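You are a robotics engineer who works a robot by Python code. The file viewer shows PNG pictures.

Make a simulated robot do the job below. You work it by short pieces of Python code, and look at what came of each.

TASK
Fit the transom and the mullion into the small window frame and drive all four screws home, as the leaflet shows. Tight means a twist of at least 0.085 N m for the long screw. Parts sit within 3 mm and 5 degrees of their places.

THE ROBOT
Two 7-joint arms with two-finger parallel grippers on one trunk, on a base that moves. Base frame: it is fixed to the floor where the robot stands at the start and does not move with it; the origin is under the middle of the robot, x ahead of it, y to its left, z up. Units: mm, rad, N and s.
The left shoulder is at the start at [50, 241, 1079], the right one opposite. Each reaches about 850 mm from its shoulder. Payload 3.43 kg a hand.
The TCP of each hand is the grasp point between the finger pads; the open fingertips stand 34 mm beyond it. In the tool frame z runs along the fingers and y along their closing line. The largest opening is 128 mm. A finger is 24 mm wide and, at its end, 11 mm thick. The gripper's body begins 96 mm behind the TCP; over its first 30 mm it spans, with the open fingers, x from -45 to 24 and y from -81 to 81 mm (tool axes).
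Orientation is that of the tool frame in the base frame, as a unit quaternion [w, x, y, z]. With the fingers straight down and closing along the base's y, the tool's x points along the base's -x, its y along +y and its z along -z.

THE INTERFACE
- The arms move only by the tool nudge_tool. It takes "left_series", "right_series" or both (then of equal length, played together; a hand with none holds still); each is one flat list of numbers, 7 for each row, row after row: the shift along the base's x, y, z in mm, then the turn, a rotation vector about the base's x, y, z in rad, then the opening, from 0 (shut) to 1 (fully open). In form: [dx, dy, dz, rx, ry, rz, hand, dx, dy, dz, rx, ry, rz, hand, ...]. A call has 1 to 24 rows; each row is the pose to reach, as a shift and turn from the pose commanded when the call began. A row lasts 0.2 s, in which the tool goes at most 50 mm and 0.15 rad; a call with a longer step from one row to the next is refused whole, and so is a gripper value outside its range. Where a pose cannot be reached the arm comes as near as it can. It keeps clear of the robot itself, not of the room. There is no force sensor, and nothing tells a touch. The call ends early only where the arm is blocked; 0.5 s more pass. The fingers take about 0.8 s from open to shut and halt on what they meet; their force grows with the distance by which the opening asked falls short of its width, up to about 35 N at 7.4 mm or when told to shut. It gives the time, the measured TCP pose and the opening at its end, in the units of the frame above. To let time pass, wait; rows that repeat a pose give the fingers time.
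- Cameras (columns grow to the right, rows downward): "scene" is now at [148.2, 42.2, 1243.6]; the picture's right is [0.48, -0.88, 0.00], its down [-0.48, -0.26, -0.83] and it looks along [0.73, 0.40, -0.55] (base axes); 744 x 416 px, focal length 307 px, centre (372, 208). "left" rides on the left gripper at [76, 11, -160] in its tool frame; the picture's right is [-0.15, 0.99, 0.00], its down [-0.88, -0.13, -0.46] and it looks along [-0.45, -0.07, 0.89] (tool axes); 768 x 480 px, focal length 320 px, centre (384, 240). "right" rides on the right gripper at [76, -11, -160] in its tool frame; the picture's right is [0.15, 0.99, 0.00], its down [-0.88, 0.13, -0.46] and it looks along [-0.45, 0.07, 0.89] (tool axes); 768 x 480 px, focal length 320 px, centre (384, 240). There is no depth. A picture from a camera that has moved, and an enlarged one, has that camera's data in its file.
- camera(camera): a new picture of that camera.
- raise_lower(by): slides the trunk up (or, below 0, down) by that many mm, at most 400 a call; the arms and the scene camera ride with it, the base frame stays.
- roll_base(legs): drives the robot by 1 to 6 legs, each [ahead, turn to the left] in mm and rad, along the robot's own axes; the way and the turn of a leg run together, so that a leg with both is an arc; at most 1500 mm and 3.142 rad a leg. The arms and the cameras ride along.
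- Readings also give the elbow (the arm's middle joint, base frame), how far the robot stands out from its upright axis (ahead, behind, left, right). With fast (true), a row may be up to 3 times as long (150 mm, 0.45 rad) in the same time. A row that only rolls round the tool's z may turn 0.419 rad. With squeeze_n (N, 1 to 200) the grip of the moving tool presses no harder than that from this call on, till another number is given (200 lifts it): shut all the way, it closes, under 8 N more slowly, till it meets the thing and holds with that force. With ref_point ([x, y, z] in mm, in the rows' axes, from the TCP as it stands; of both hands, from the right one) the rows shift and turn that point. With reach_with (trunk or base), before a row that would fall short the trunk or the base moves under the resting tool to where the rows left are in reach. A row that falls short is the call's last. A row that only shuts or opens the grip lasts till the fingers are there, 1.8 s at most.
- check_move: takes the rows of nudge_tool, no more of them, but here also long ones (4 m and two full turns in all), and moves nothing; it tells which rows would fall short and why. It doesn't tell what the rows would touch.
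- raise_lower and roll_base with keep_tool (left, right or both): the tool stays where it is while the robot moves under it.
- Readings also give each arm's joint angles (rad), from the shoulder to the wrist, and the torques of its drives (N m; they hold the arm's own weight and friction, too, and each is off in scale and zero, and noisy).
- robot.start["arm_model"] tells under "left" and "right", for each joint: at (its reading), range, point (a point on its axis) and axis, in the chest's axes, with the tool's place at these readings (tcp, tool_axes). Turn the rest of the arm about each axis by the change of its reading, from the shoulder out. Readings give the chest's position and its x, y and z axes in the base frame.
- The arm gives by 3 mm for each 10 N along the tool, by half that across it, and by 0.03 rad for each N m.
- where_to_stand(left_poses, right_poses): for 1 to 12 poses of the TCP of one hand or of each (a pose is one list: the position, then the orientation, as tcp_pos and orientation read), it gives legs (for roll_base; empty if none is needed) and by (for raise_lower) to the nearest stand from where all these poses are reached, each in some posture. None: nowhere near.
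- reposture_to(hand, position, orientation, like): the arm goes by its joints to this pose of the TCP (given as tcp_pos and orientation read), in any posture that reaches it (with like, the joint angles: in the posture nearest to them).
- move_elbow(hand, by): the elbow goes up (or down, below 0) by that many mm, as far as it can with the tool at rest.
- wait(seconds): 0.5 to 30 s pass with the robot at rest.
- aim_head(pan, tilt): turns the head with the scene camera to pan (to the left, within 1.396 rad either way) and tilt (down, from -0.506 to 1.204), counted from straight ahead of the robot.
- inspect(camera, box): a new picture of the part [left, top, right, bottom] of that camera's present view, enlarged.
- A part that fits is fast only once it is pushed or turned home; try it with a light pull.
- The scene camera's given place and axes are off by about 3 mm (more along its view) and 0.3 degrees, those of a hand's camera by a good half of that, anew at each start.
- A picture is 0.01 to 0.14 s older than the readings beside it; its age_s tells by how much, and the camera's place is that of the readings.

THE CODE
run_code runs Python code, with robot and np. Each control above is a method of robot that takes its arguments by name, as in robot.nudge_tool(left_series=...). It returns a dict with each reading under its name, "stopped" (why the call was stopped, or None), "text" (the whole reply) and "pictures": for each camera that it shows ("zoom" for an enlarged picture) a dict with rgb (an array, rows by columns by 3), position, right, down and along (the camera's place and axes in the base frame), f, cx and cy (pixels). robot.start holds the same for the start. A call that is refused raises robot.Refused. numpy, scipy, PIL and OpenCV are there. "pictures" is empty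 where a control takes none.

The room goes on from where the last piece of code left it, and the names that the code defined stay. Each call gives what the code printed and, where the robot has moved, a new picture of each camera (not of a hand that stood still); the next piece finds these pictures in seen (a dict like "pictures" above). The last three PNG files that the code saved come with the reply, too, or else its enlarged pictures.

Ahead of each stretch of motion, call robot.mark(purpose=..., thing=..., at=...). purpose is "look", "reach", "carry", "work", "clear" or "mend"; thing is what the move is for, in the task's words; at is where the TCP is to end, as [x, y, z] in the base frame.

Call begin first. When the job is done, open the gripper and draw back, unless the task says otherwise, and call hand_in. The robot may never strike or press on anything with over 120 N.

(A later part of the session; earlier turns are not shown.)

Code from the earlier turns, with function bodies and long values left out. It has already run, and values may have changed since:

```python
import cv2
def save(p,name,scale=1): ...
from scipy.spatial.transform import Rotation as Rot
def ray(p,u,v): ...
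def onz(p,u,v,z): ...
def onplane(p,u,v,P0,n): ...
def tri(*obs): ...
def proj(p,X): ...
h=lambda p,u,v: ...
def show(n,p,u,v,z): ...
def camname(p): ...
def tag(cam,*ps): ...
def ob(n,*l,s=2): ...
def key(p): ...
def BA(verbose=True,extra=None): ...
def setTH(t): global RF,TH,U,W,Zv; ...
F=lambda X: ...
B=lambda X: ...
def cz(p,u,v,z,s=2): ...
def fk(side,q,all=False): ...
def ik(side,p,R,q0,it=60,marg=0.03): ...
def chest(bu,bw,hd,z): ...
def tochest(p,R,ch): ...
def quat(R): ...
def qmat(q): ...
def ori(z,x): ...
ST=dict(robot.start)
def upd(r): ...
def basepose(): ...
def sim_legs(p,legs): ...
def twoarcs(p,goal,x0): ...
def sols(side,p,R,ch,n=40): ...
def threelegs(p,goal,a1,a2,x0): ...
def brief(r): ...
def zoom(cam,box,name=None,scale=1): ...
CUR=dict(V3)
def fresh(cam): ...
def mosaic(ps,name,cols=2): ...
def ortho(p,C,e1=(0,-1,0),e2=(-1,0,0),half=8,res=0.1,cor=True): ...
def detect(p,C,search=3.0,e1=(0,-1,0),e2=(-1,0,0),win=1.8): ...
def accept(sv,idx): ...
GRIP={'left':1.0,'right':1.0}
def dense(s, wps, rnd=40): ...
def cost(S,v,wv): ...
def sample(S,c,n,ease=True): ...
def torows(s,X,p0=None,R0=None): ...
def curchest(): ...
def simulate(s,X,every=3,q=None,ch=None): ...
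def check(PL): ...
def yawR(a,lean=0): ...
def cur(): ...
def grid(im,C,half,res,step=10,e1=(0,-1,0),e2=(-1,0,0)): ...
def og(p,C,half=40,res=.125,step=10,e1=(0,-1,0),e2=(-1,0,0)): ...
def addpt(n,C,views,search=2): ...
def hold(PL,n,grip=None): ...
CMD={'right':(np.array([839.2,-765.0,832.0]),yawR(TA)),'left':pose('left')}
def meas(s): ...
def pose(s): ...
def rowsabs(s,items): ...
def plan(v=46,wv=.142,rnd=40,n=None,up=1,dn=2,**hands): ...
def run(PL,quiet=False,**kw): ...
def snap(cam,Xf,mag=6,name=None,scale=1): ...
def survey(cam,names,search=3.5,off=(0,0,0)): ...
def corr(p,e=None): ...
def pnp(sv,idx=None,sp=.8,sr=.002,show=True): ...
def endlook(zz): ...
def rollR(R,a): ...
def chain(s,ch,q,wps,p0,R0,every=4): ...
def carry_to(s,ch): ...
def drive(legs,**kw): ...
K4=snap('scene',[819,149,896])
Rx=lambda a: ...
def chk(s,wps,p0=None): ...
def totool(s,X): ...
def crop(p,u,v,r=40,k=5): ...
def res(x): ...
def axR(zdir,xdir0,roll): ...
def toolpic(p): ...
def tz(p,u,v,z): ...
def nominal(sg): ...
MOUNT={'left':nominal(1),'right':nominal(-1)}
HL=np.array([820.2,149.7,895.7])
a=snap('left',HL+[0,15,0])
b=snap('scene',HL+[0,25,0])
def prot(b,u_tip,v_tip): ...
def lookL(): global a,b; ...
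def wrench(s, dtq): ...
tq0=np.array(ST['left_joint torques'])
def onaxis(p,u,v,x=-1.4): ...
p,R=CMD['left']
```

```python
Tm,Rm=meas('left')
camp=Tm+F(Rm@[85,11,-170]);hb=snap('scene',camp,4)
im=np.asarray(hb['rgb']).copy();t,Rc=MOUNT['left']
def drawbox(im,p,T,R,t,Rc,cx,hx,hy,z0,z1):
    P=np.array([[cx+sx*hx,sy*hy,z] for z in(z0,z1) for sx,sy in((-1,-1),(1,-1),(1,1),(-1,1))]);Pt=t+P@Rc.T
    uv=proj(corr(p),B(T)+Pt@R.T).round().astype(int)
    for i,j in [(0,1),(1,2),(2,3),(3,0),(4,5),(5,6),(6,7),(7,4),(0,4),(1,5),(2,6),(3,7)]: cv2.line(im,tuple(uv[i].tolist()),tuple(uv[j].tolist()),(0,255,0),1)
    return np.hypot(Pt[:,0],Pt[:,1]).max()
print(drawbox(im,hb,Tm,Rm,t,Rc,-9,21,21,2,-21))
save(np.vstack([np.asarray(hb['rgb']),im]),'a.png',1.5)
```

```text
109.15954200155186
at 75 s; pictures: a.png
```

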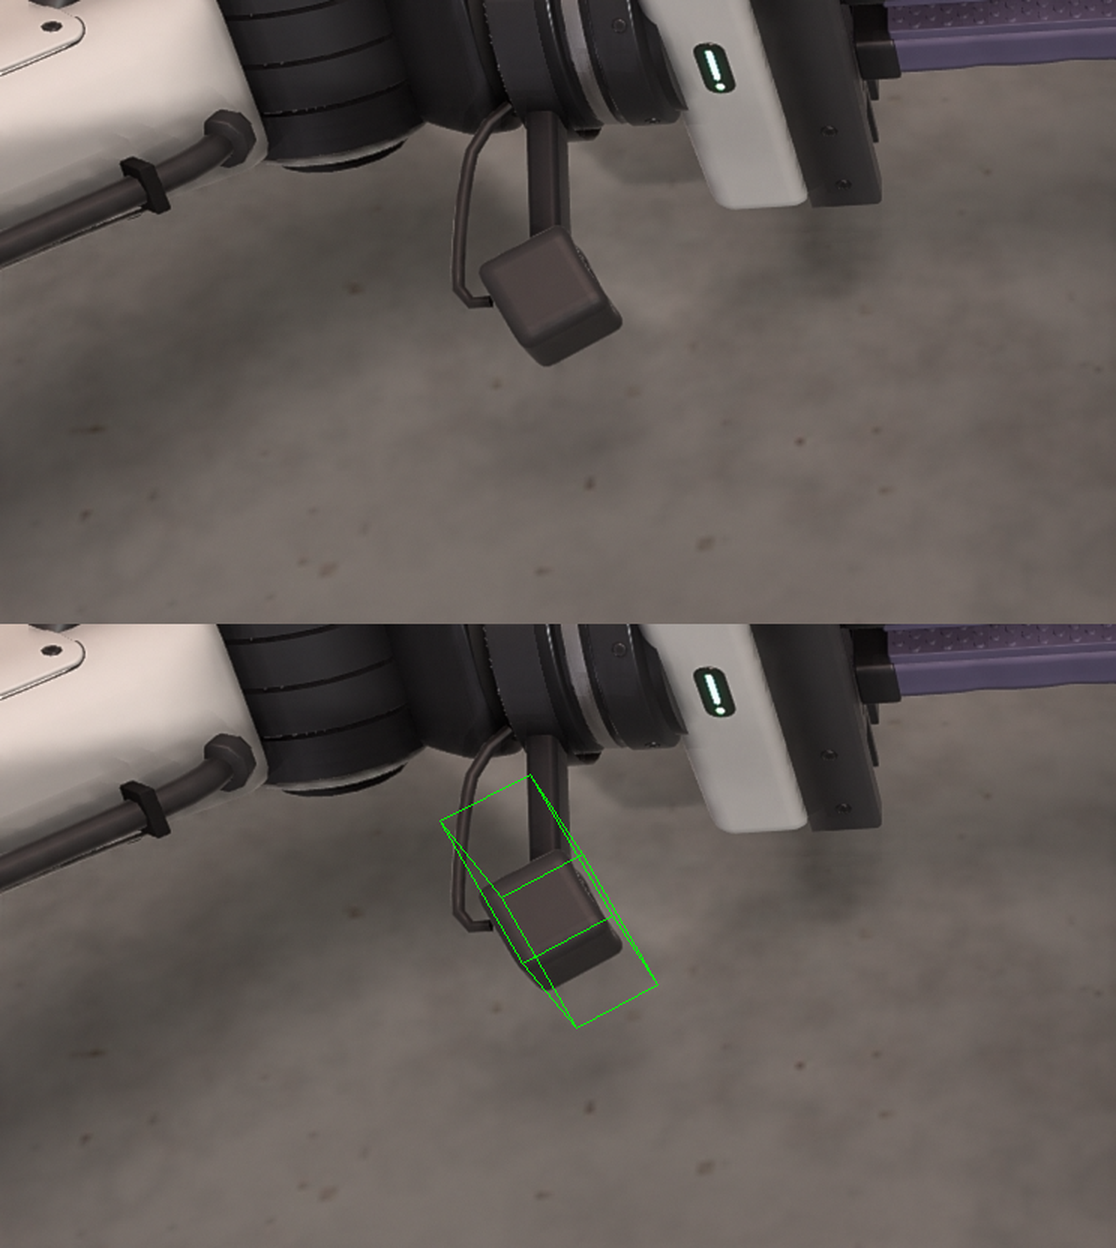

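```python
robot.mark(purpose="work", thing="left screw", at=B([819,182,895.7]).tolist())
def stroke(s,ang,off=(0,0),feed=0,step=.4,grip=None):
    p,R=CMD[s];o=np.array([off[0],off[1],0.]);ax=p+F(R@o);n=int(np.ceil(abs(ang)/step));it=[]
    for k in range(1,n+1):
        Rk=rollR(R,ang*k/n);it.append((ax-F(Rk@o)+F(R[:,2])*feed*k/n,Rk,grip))
    return rowsabs(s,it)
X=stroke('left',5.4,(-1.3,-.3),.7,.3);print(len(X))
r=run({'left':X},fast=True)
print('force',wrench('left',np.array(ST['left_joint torques'])-tq0))
lookL()
```

```text
19
t 79.0 stopped None base [282.28 231.3    0.05] chest z 1077.4 out [603.0, 280.0, 356.0, 503.0]
left tcp [819.38 188.48 894.6 ] z [-0.003, -1.0, 0.007] x [-0.759, 0.007, 0.651] gap 7.9 elb [540.63 530.38 867.2 ]
   q [0.764, 0.182, -0.613, 1.129, -1.089, 1.176, -2.281] tq [12.73, -2.11, 1.45, 5.4, 0.56, -0.24, 0.04]
right tcp [ 699.13   45.67 1078.9 ] z [0.002, -0.002, -1.0] x [0.871, 0.491, 0.001] gap 30.9 elb [ 544.3  -192.16 1224.5 ]
   q [2.229, 0.756, -1.663, 1.716, -1.04, 1.854, 0.55] tq [11.4, -0.72, 5.92, -2.39, 0.0, -0.06, -0.11]
  > left joints allow a turn about the tool's z of: [0.698, -6.109]
left meas-cmd [0.98 1.48 0.37] [-7.11 -3.7  -3.28]
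force [  1.45 -13.86  -1.09]
at 79 s; pictures: scene, left, a.png
```

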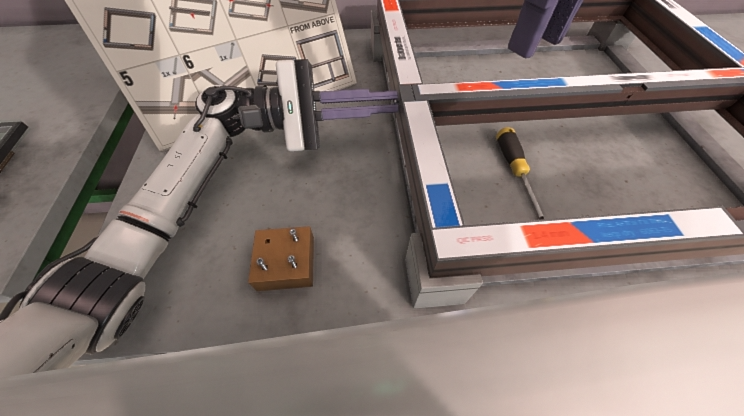

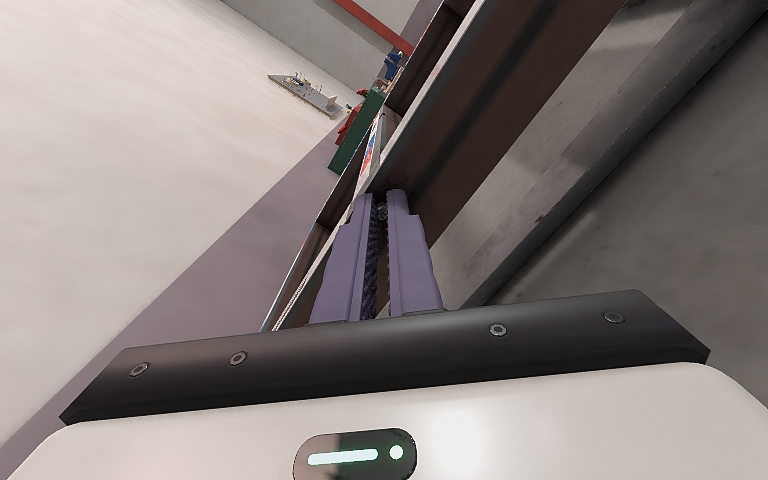

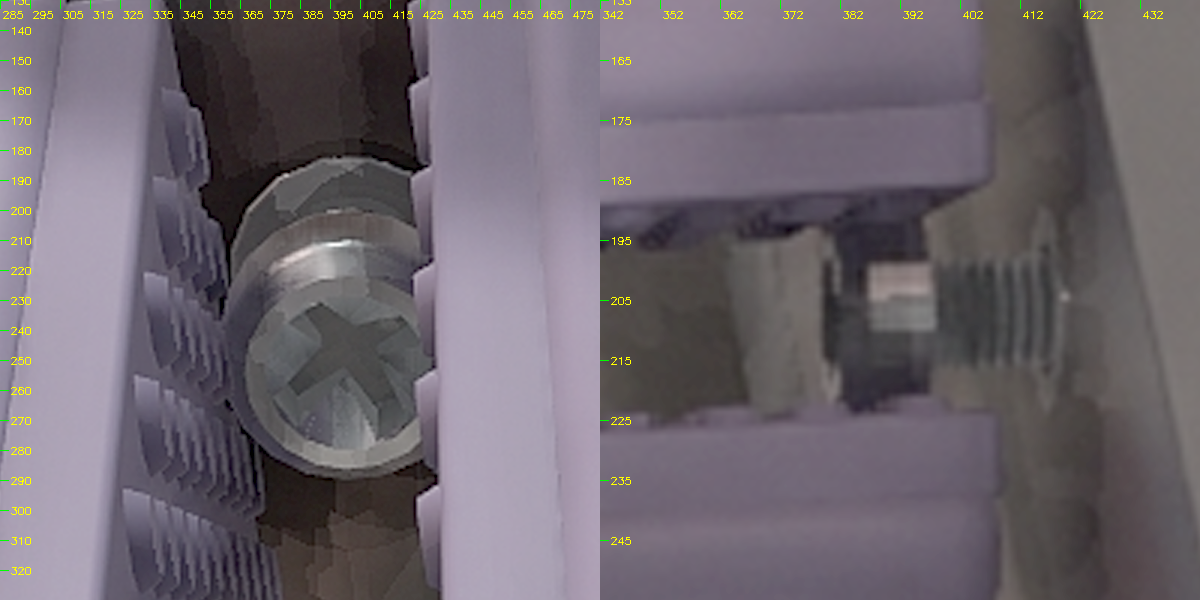

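```python
CUR.clear();r=robot.move_elbow(hand='left',by=120);brief(r)
print('meas-cmd',meas('left')[0]-CMD['left'][0],F(Rot.from_matrix(meas('left')[1]@CMD['left'][1].T).as_rotvec())*1000)
lookL()
```

```text
t 81.0 stopped None base [281.87 231.32   0.05] chest z 1079.2 out [602.0, 280.0, 412.0, 503.0]
left tcp [819.38 188.48 894.6 ] z [-0.0, -1.0, 0.004] x [-0.763, 0.003, 0.647] gap 7.9 elb [591.15 595.25 985.8 ]
   q [1.26, 0.41, -1.658, 1.134, 0.082, 0.901, -2.838] tq [14.09, -1.98, 4.62, 1.92, 0.38, 0.19, 0.01]
right tcp [ 699.07   45.79 1078.9 ] z [0.002, -0.002, -1.0] x [0.871, 0.491, 0.001] gap 30.9 elb [ 544.3  -192.16 1224.5 ]
   q [2.227, 0.757, -1.663, 1.717, -1.04, 1.852, 0.552] tq [11.25, -0.43, 5.69, -2.68, 0.07, 0.0, -0.09]
meas-cmd [0.98 1.48 0.37] [-3.71 -9.19 -0.48]
at 81 s; pictures: scene, a.png
```

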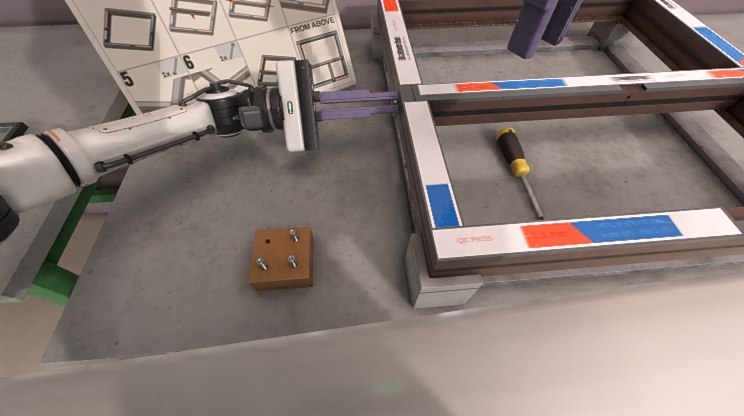

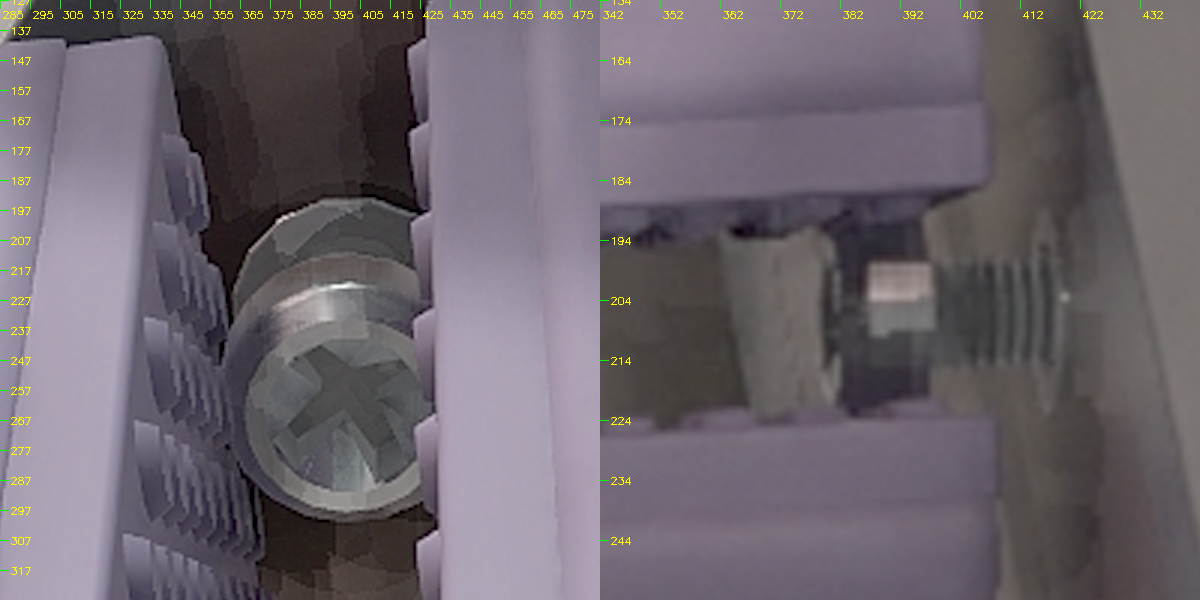

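```python
p,R=CMD['left']
pc=p+F(R@np.array([-1.3,-.3,-1.5]))
r=run({'left':rowsabs('left',[(None,None,16),(pc,None,16)])},quiet=True)
print(ST['left_joint torques'],ST['left_finger_gap'])
r=run({'left':stroke('left',-5.6,step=.41)})
lookL()
```

```text
[15.27, 0.8, 5.87, 1.18, 0.84, 0.51, 0.04] 15.8
t 85.5 stopped None base [280.79 232.98   0.05] chest z 1075.1 out [599.0, 280.0, 394.0, 503.0]
left tcp [819.76 187.64 893.7 ] z [-0.002, -1.0, -0.005] x [-0.999, 0.002, 0.034] gap 15.8 elb [ 615.58  570.03 1057.  ]
   q [1.553, 0.307, -2.225, 1.136, 0.73, 1.016, 2.454] tq [14.97, 0.05, 5.29, -1.53, 0.78, 0.69, -0.05]
right tcp [ 699.34   45.3  1078.9 ] z [0.002, -0.002, -1.0] x [0.871, 0.491, 0.001] gap 30.9 elb [ 545.25 -194.63 1225.4 ]
   q [2.232, 0.752, -1.662, 1.707, -1.037, 1.859, 0.548] tq [11.09, -0.48, 5.64, -2.39, 0.06, -0.09, -0.12]
  > left joints allow a turn about the tool's z of: [6.283, -0.698]
left meas-cmd [ 0.18 -0.86  0.09] [ 4.76  4.4  -1.96]
at 86 s; pictures: scene, left, a.png
```

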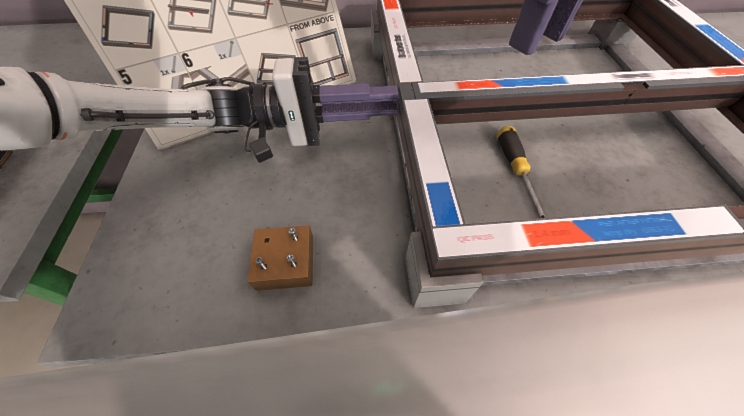

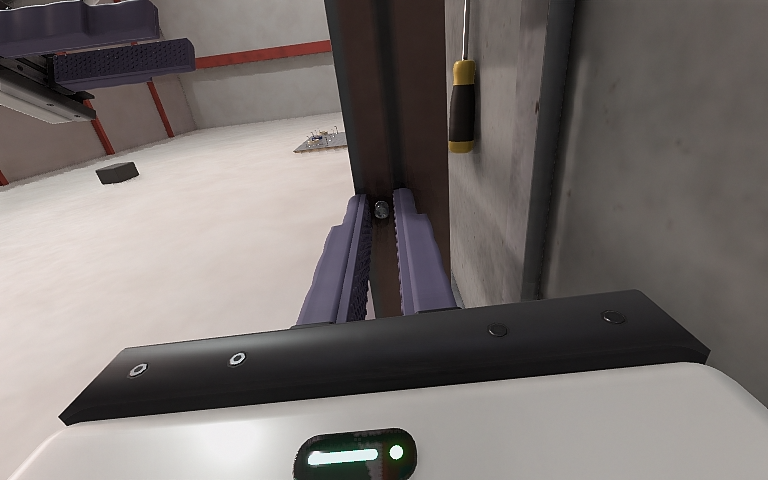

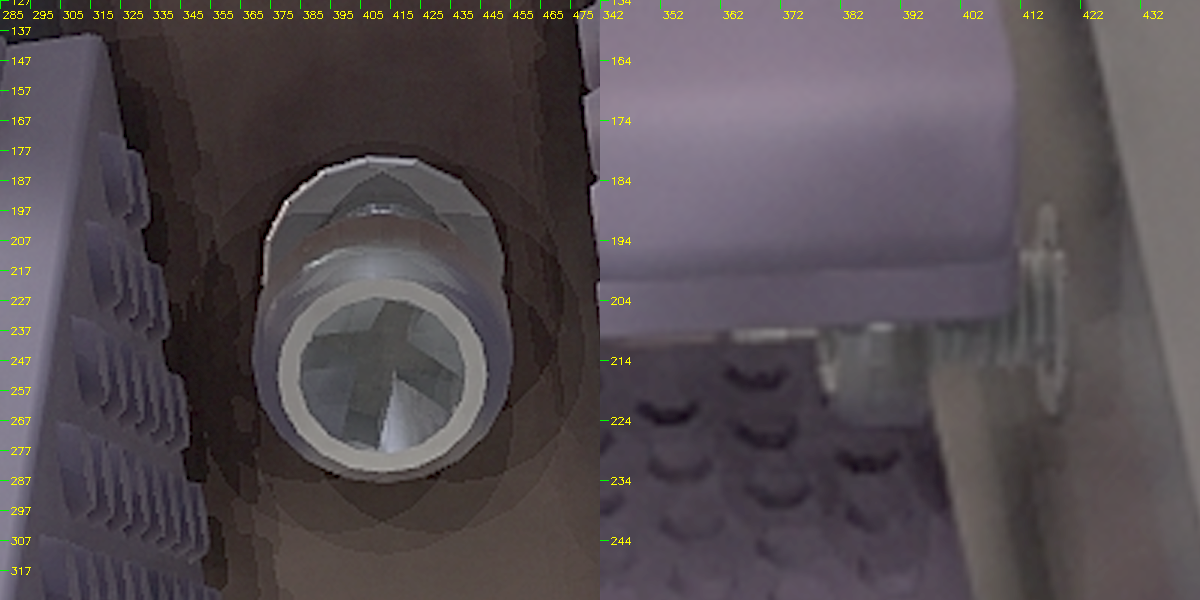

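```python
hT=tz(a,412.5,252,25.5);print('head in tool',hT)
def turn_in(s,ang,feed,shift=(0,0,0),**kw):
    p,R=CMD[s];pc=p+F(R@np.array(shift,float))
    X0=rowsabs(s,([(pc,None,None)] if np.any(shift) else [])+[(pc,None,0)])
    old=CMD[s],GRIP[s];CMD[s]=(pc,R);GRIP[s]=0
    X1=stroke(s,ang,step=.41,grip=0);CMD[s],GRIP[s]=old
    X1[:,:3]=pc
    return run({s:np.vstack([X0,X1])},**kw)
def wind_back(s,ang,shift=(0,0,0),gap=15,**kw):
    p,R=CMD[s];pc=p+F(R@np.array(shift,float))
    X0=rowsabs(s,[(None,None,gap)]+([(pc,None,gap)] if np.any(shift) else []))
    old=CMD[s],GRIP[s];CMD[s]=(pc,R);GRIP[s]=gap/128
    X1=stroke(s,-ang,step=.41,grip=gap);CMD[s],GRIP[s]=old
    return run({s:np.vstack([X0,X1])},**kw)
r=turn_in('left',5.7,0,(0,0,0.0))
lookL()
```

```text
head in tool [ 0.01 -0.63 25.5 ]
t 89.4 stopped None base [280.74 231.02   0.05] chest z 1078.3 out [599.0, 280.0, 404.0, 504.0]
left tcp [819.23 187.27 894.  ] z [0.002, -1.0, 0.009] x [-0.821, 0.003, 0.571] gap 7.6 elb [561.82 577.85 915.  ]
   q [0.958, 0.347, -1.077, 1.127, -0.586, 0.979, -2.585] tq [13.3, 2.15, 5.09, 1.71, 0.45, -0.38, -0.02]
right tcp [ 698.9    45.22 1078.8 ] z [0.002, -0.002, -1.0] x [0.871, 0.491, 0.001] gap 30.9 elb [ 544.91 -195.05 1220.5 ]
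   q [2.227, 0.756, -1.663, 1.716, -1.04, 1.852, 0.55] tq [11.35, -0.71, 5.68, -2.34, 0.04, -0.01, -0.11]
  > left joints allow a turn about the tool's z of: [0.524, -6.283]
left meas-cmd [-0.35 -1.23  0.39] [-8.75 -4.69  2.42]
at 89 s; pictures: scene, left, a.png
```

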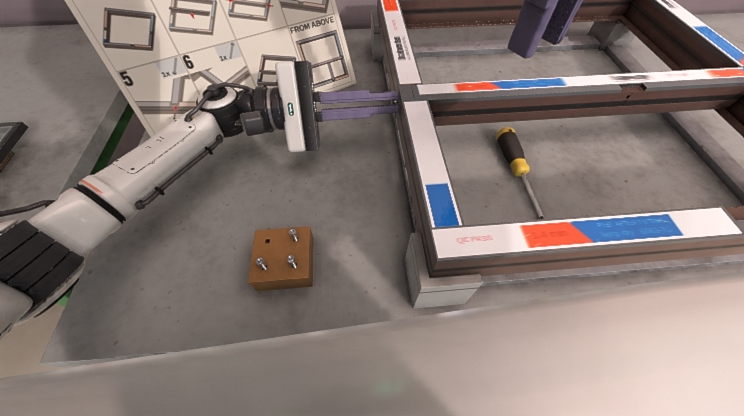

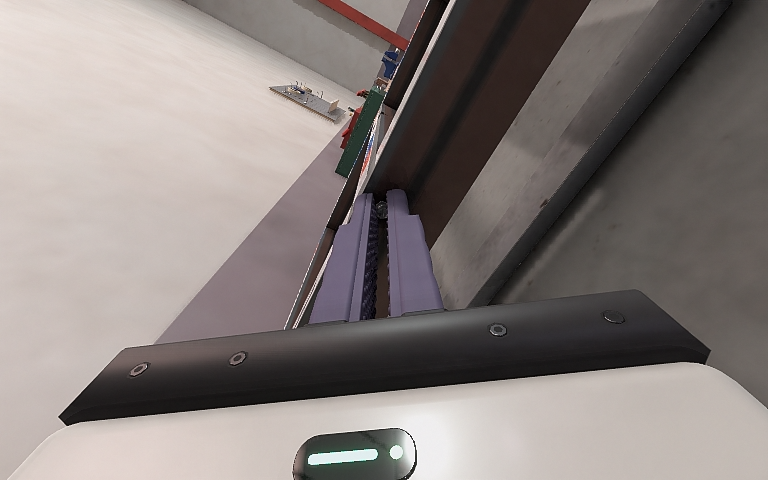

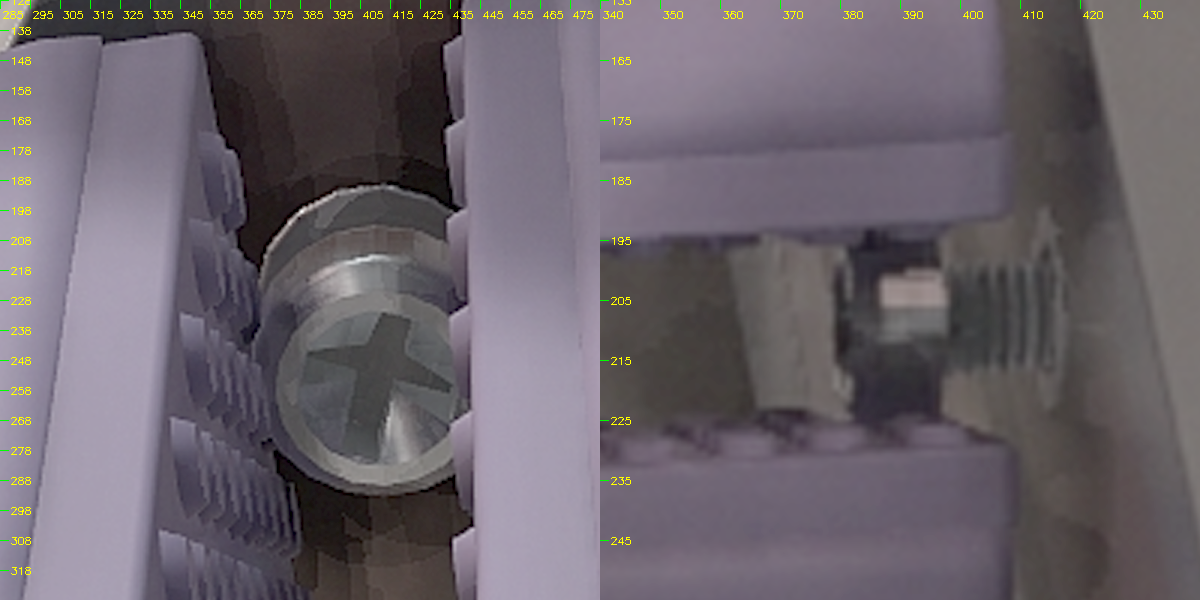

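```python
r=wind_back('left',5.8,quiet=True);print(F(ST['left_elbow']),ST['left_joint angles'],meas('left')[0]-CMD['left'][0])
m0=meas('left')[0];d0=m0-CMD['left'][0]
CUR.clear();r=robot.raise_lower(by=60,keep_tool='left');brief(r)
CMD['right']=meas('right')
print('moved',meas('left')[0]-m0)
lookL()
```

```text
[ 613.75  569.11 1058.5 ] [1.538, 0.311, -2.215, 1.133, 0.724, 1.014, 2.546] [ 0.15 -0.95 -0.71]
t 95.2 stopped None base [282.59 231.63   0.05] chest z 1136.5 out [596.0, 280.0, 374.0, 503.0]
left tcp [819.51 187.51 892.4 ] z [0.002, -1.0, 0.003] x [-0.991, -0.001, 0.132] gap 14.7 elb [ 612.16  548.95 1073.4 ]
   q [1.407, 0.239, -2.244, 0.969, 0.73, 1.093, 2.496] tq [15.87, 0.81, 4.59, -0.84, 0.82, 0.65, 0.0]
right tcp [ 697.65   45.58 1138.9 ] z [0.002, -0.002, -1.0] x [0.871, 0.491, 0.001] gap 30.9 elb [ 543.82 -194.52 1280.7 ]
   q [2.239, 0.754, -1.674, 1.712, -1.033, 1.85, 0.546] tq [11.77, -1.29, 5.78, -2.57, 0.06, 0.04, -0.13]
moved [-0.22 -0.04 -0.5 ]
at 95 s; pictures: scene, right, left, a.png
```

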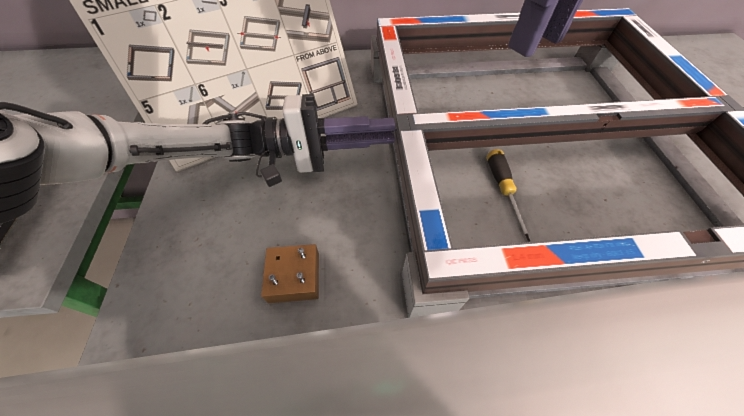

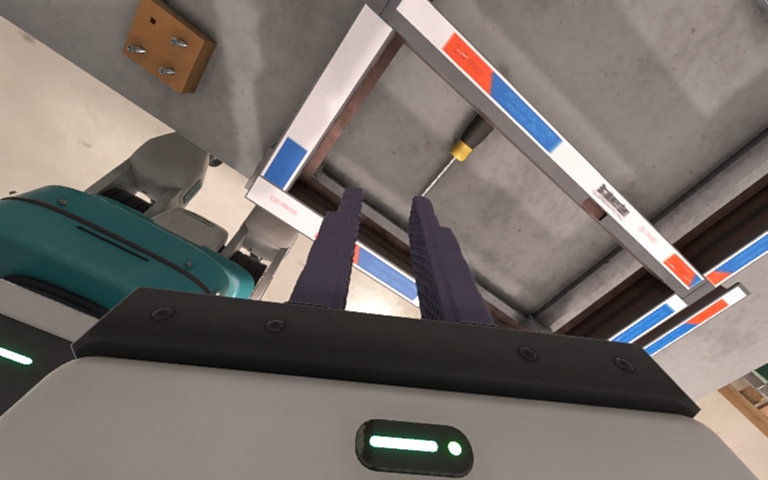

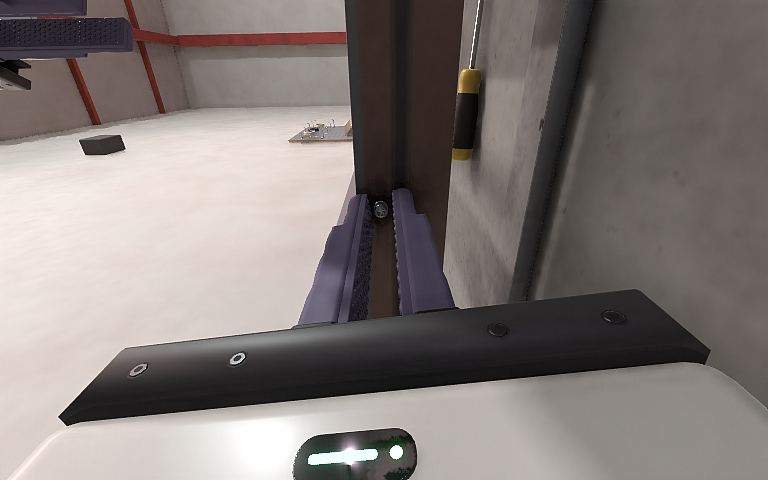

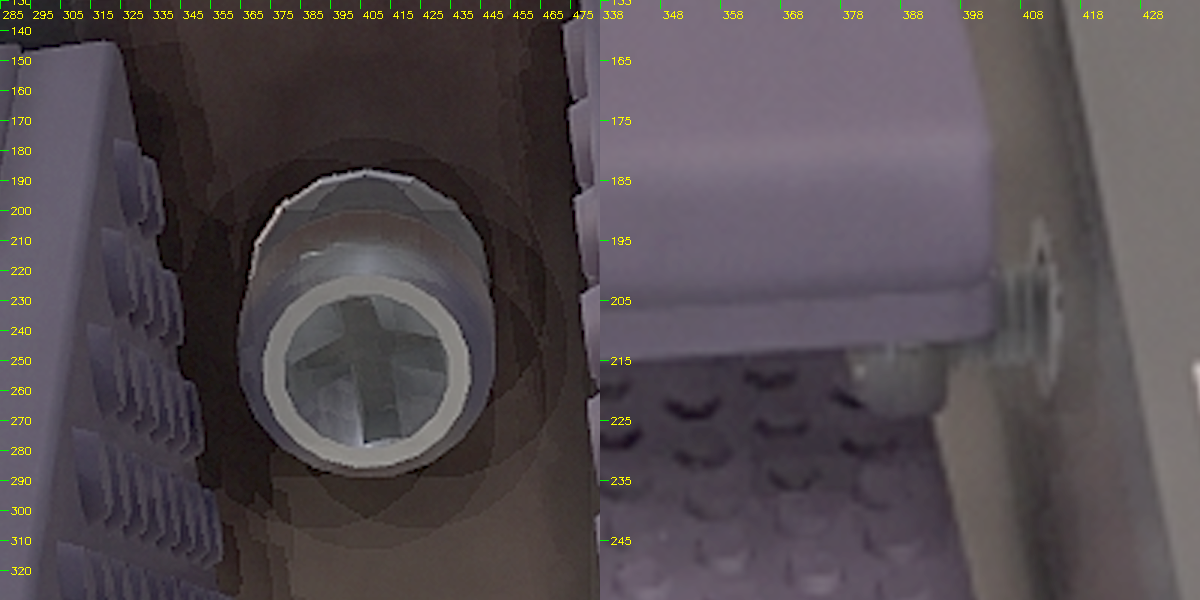

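```python
hT=tz(a,407,253.5,26.2);print('head in tool',hT)
def st(s): print('  elbow',F(ST[s+'_elbow']),'j7',ST[s+'_joint angles'][6],'tq',ST[s+'_joint torques'],'gap',ST[s+'_finger_gap'],'m-c',meas(s)[0]-CMD[s][0])
r=turn_in('left',5.9,0,(hT[0],hT[1]*.7,0.8),quiet=True);st('left')
r=wind_back('left',5.9,(0,0,.75),quiet=True);st('left')
r=turn_in('left',5.9,0,quiet=True);st('left')
lookL()
```

```text
head in tool [ 0.32 -1.17 26.2 ]
  elbow [557.52 555.88 957.6 ] j7 -2.819 tq [14.47, 0.91, 5.69, 3.79, 1.5, 0.64, -0.03] gap 7.9 m-c [ 0.17 -1.87 -0.07]
  elbow [ 610.95  553.05 1067.3 ] j7 2.534 tq [15.9, 0.43, 4.92, -1.17, 0.91, 0.72, -0.03] gap 14.8 m-c [-0.92  0.14 -1.37]
  elbow [556.28 553.42 958.4 ] j7 -2.829 tq [15.47, 0.2, 5.56, 3.69, 1.54, 0.45, -0.04] gap 7.7 m-c [ 0.81 -1.41 -1.07]
at 108 s; pictures: scene, left, a.png
```

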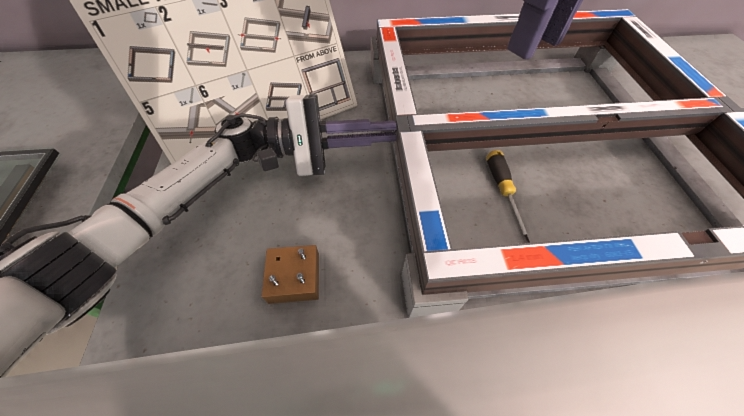

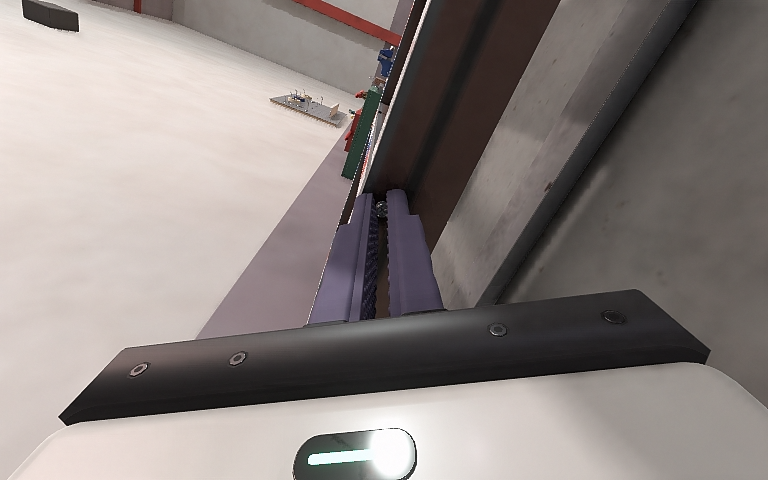

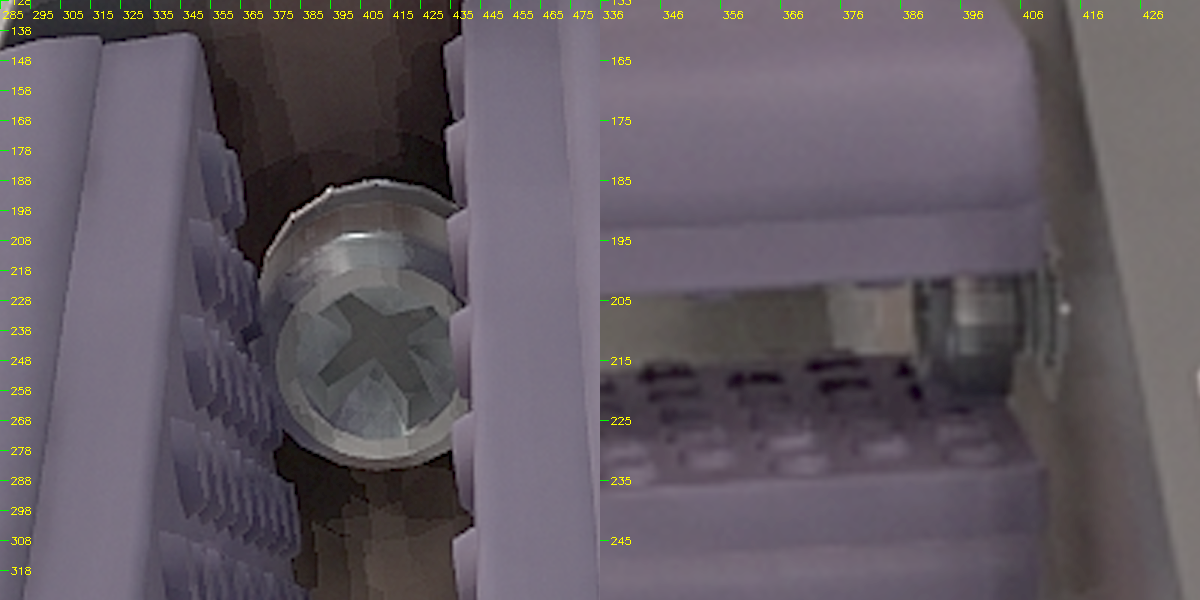

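```python
def sideview(p,H,axis,half=(14,10),res=.025,step=1,gam=.6):
    # rectified on the plane through the screw's axis that faces the camera; x runs outward from the face
    axis=np.array(axis,float);v=F(corr(p)['position'])-H;v-=axis*(v@axis);v/=np.linalg.norm(v);e2=np.cross(axis,v)
    C=H+axis*(half[0]-5);im=ortho(p,C,axis,-e2,half,res);im=np.clip(255*(im/255.)**gam,0,255).astype(np.uint8)
    for k in range(-4,int(2*half[0]-5)):
        x=int(round((k+5)/res-.5));L=22 if k%5==0 else 10
        cv2.line(im,(x,0),(x,L),(0,255,0),1);cv2.line(im,(x,im.shape[0]-L),(x,im.shape[0]),(0,255,0),1)
        if k%2==0: cv2.putText(im,str(k),(x-4,36),0,.4,(255,255,0),1)
    return im
sv=survey('scene',['t_reda','t_redb','t_blua','t_blub','t_L1','t_L3'],2);pnp(sv)
save(sideview(b,HL,[0,1,0],(10,8),.02),'a.png')
```

```text
pnp scene [-0.07 -0.11 -0.13] [0.28 0.38 0.05] res px {'t_reda': 0.1, 't_redb': 0.2, 't_blua': 0.1, 't_blub': 0.2, 't_L1': 0.0, 't_L3': 0.1}
at 108 s; pictures: a.png
```

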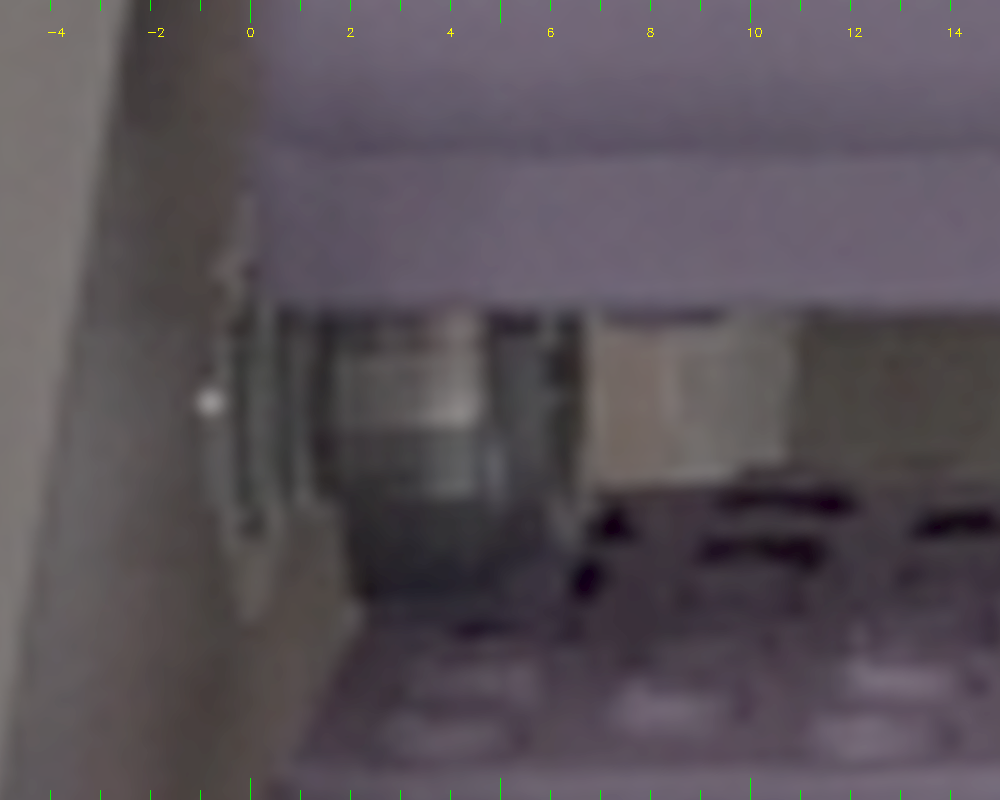

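```python
e1=snap('scene',[819,120,911.6]);e2=snap('scene',[819,-436,911.6])
mosaic([og(e1,[819,125,911.6],26,.08,5),og(K4,[819,125,911.6],26,.08,5)],'a.png')
```

```text
at 108 s; pictures: a.png
```

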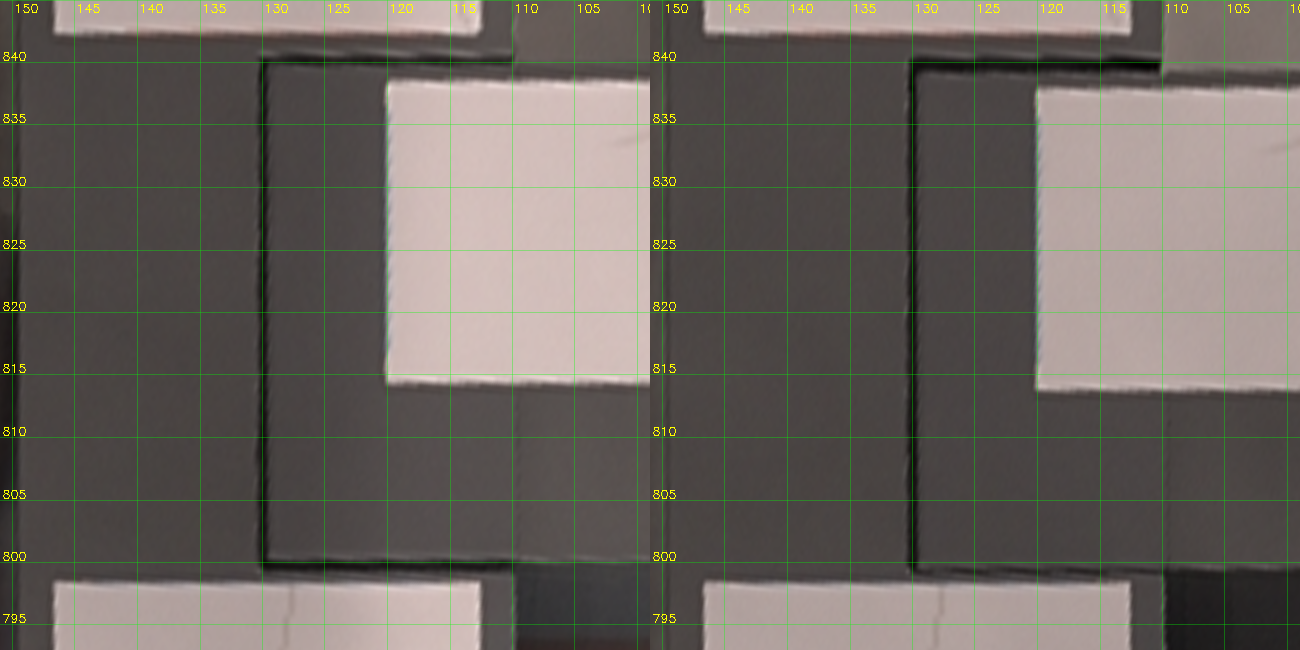

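```python
r=wind_back('left',5.9,(0,0,1.9),quiet=True);st('left')
lookL();a0=a;b0=b
r=turn_in('left',5.9,0,quiet=True,squeeze_n=18);st('left')
lookL()
sv=survey('scene',['t_reda','t_redb','t_blua','t_blub','t_L1','t_L3'],2);pnp(sv,show=False)
def headcrop(a,z=28):
    u,v=proj(toolpic(a),[0,0,z]).round().astype(int);return crop(a,u,v,80,3)
mosaic([headcrop(a0),headcrop(a),sideview(b,HL,[0,1,0],(8,8),.0333)],'a.png',3)
```

```text
elbow [ 611.87  547.26 1067.8 ] j7 2.534 tq [15.44, -0.16, 4.27, -0.88, 0.69, 0.79, 0.06] gap 14.8 m-c [-0.77 -0.3  -0.57]
  elbow [558.65 554.4  955.7 ] j7 -2.824 tq [14.35, 0.87, 5.31, 2.9, 1.27, -0.14, -0.08] gap 7.9 m-c [-0.68 -1.06 -1.67]
at 116 s; pictures: scene, a.png
```

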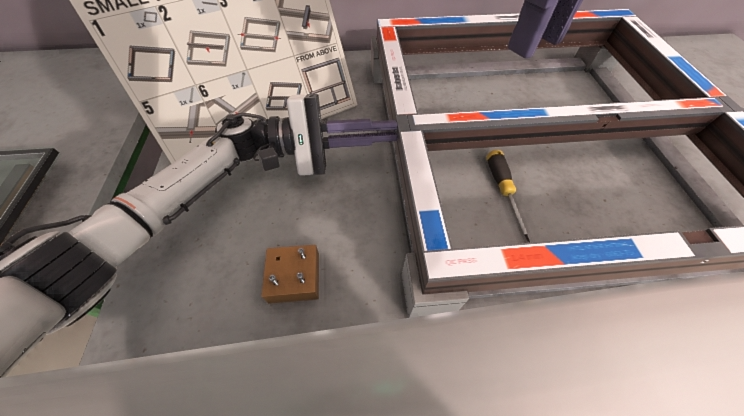

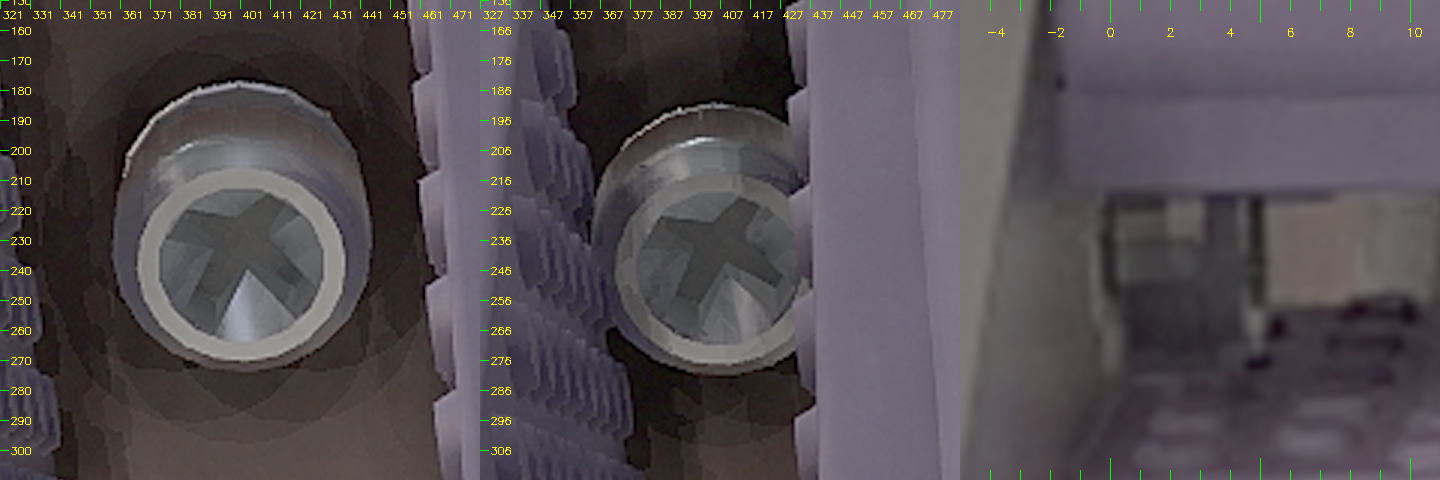

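```python
r=wind_back('left',5.9,quiet=True);st('left')
def hc(s):
    p=zoom(s,[352,185,416,225] if False else [320,170,448,250]);return p
def headim(s,z=29):
    p=zoom(s,[320,170,448,250]);u,v=proj(toolpic(p),[0,0,z]).round().astype(int);return crop(p,u,v,60,2),p
ims=[headim('left')[0]];log=[]
r=turn_in('left',1.6,0,quiet=True,squeeze_n=18);st('left');ims.append(headim('left')[0]);tot=1.6
for k in range(6):
    r=run({'left':stroke('left',.4,step=.41)},quiet=True);tot+=.4
    print(round(tot,1),end='');st('left');ims.append(headim('left')[0])
    if ST['left_joint torques'][6]<-.2: break
mosaic(ims,'a.png',4)
```

```text
elbow [ 610.6   548.26 1066.1 ] j7 2.539 tq [15.39, 0.63, 4.5, -0.48, 0.7, 0.74, 0.01] gap 14.9 m-c [ 0.7  -0.62  0.93]
  elbow [ 598.33  561.93 1042.8 ] j7 1.058 tq [15.9, 0.24, 4.9, 0.62, 0.82, 0.64, -0.02] gap 7.8 m-c [-0.36 -1.77  0.63]
2.0  elbow [ 597.07  565.83 1032.9 ] j7 0.703 tq [14.52, 0.65, 5.17, 1.07, 0.92, 0.49, -0.06] gap 7.8 m-c [-0.27 -1.8   0.63]
2.4  elbow [ 590.94  570.53 1021.4 ] j7 0.344 tq [15.2, -0.08, 4.75, 0.94, 0.79, 0.65, 0.03] gap 7.8 m-c [-0.8  -1.85  0.73]
2.8  elbow [ 589.23  570.4  1017.8 ] j7 -0.028 tq [14.25, -0.03, 5.12, 1.12, 0.82, 0.65, -0.07] gap 7.8 m-c [-0.83 -1.95  0.93]
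3.2  elbow [ 584.02  574.31 1007.  ] j7 -0.382 tq [15.88, 1.03, 5.74, 2.08, 1.15, 0.69, -0.07] gap 7.8 m-c [-0.83 -1.95  0.93]
3.6  elbow [579.02 571.81 998.4 ] j7 -0.735 tq [14.72, 0.69, 5.68, 1.59, 1.21, 0.61, -0.05] gap 7.8 m-c [-0.64 -2.    1.03]
4.0  elbow [578.93 569.34 991.6 ] j7 -1.107 tq [14.52, 1.11, 5.64, 1.64, 1.04, 0.58, -0.1] gap 7.8 m-c [-0.64 -2.    0.93]
at 126 s; pictures: scene, left, a.png
```

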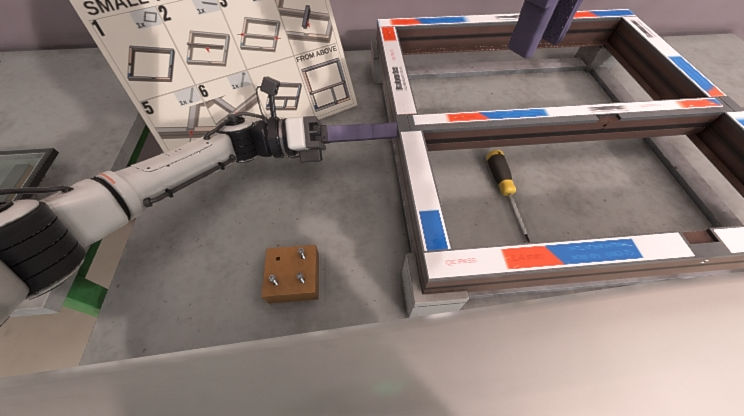

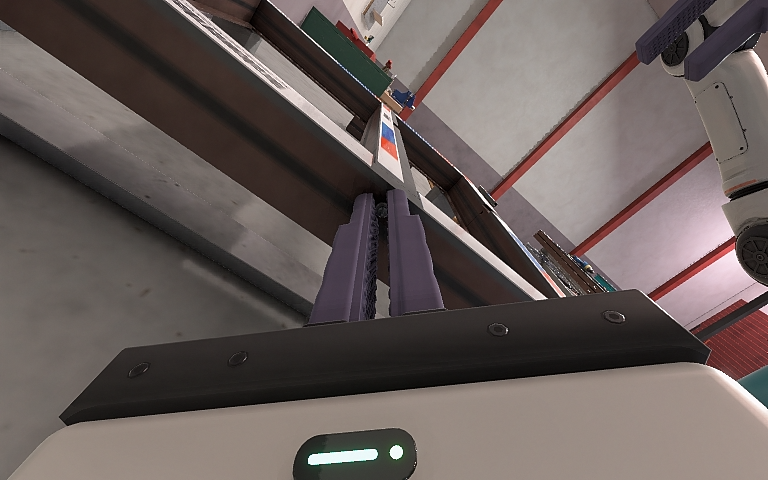

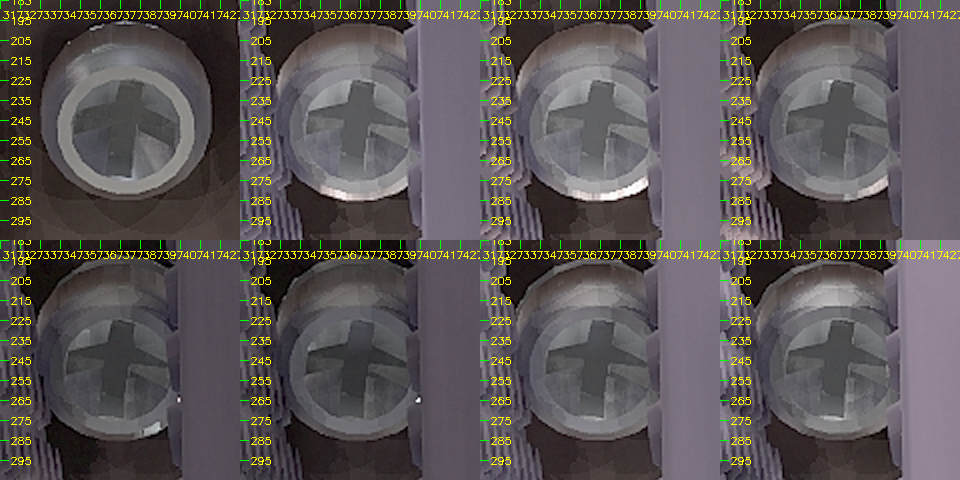

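```python
def headim(s,z=29):
    p=zoom(s,[320,170,448,250]);u,v=proj(toolpic(p),[0,0,z]).round().astype(int)
    im=np.asarray(p['rgb'])[v-60:v+60,u-60:u+60];im=cv2.resize(im,None,fx=2.5,fy=2.5,interpolation=cv2.INTER_CUBIC)
    return np.clip(255*(im/255.)**.6,0,255).astype(np.uint8),p
ims=[headim('left')[0]]
for k in range(4):
    r=run({'left':stroke('left',.4,step=.41)},quiet=True);tot+=.4
    print(round(tot,1),end='');st('left');ims.append(headim('left')[0])
    if ST['left_joint torques'][6]<-.22: break
lookL();sv=survey('scene',['t_reda','t_redb','t_blua','t_blub','t_L1','t_L3'],2);pnp(sv,show=False)
mosaic(ims+[sideview(b,HL,[0,1,0],(7.5,7.5),.05)],'a.png',3)
```

```text
4.4  elbow [571.43 569.33 984.1 ] j7 -1.456 tq [14.27, 1.45, 5.42, 2.11, 1.03, 0.39, -0.07] gap 7.8 m-c [ 0.24 -1.12  0.53]
4.8  elbow [567.81 562.99 974.3 ] j7 -1.81 tq [14.03, 1.45, 5.05, 2.41, 1.01, 0.25, -0.06] gap 7.5 m-c [ 0.19 -0.58  0.53]
5.2  elbow [564.98 559.33 969.3 ] j7 -2.194 tq [14.44, -0.29, 5.26, 2.91, 1.19, 0.21, -0.07] gap 7.5 m-c [-0.69 -0.74  0.93]
5.6  elbow [561.06 559.12 964.1 ] j7 -2.546 tq [15.58, 0.3, 6.07, 3.94, 1.54, -0.28, -0.07] gap 7.5 m-c [-0.69 -0.74  0.73]
at 129 s; pictures: scene, left, a.png
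```

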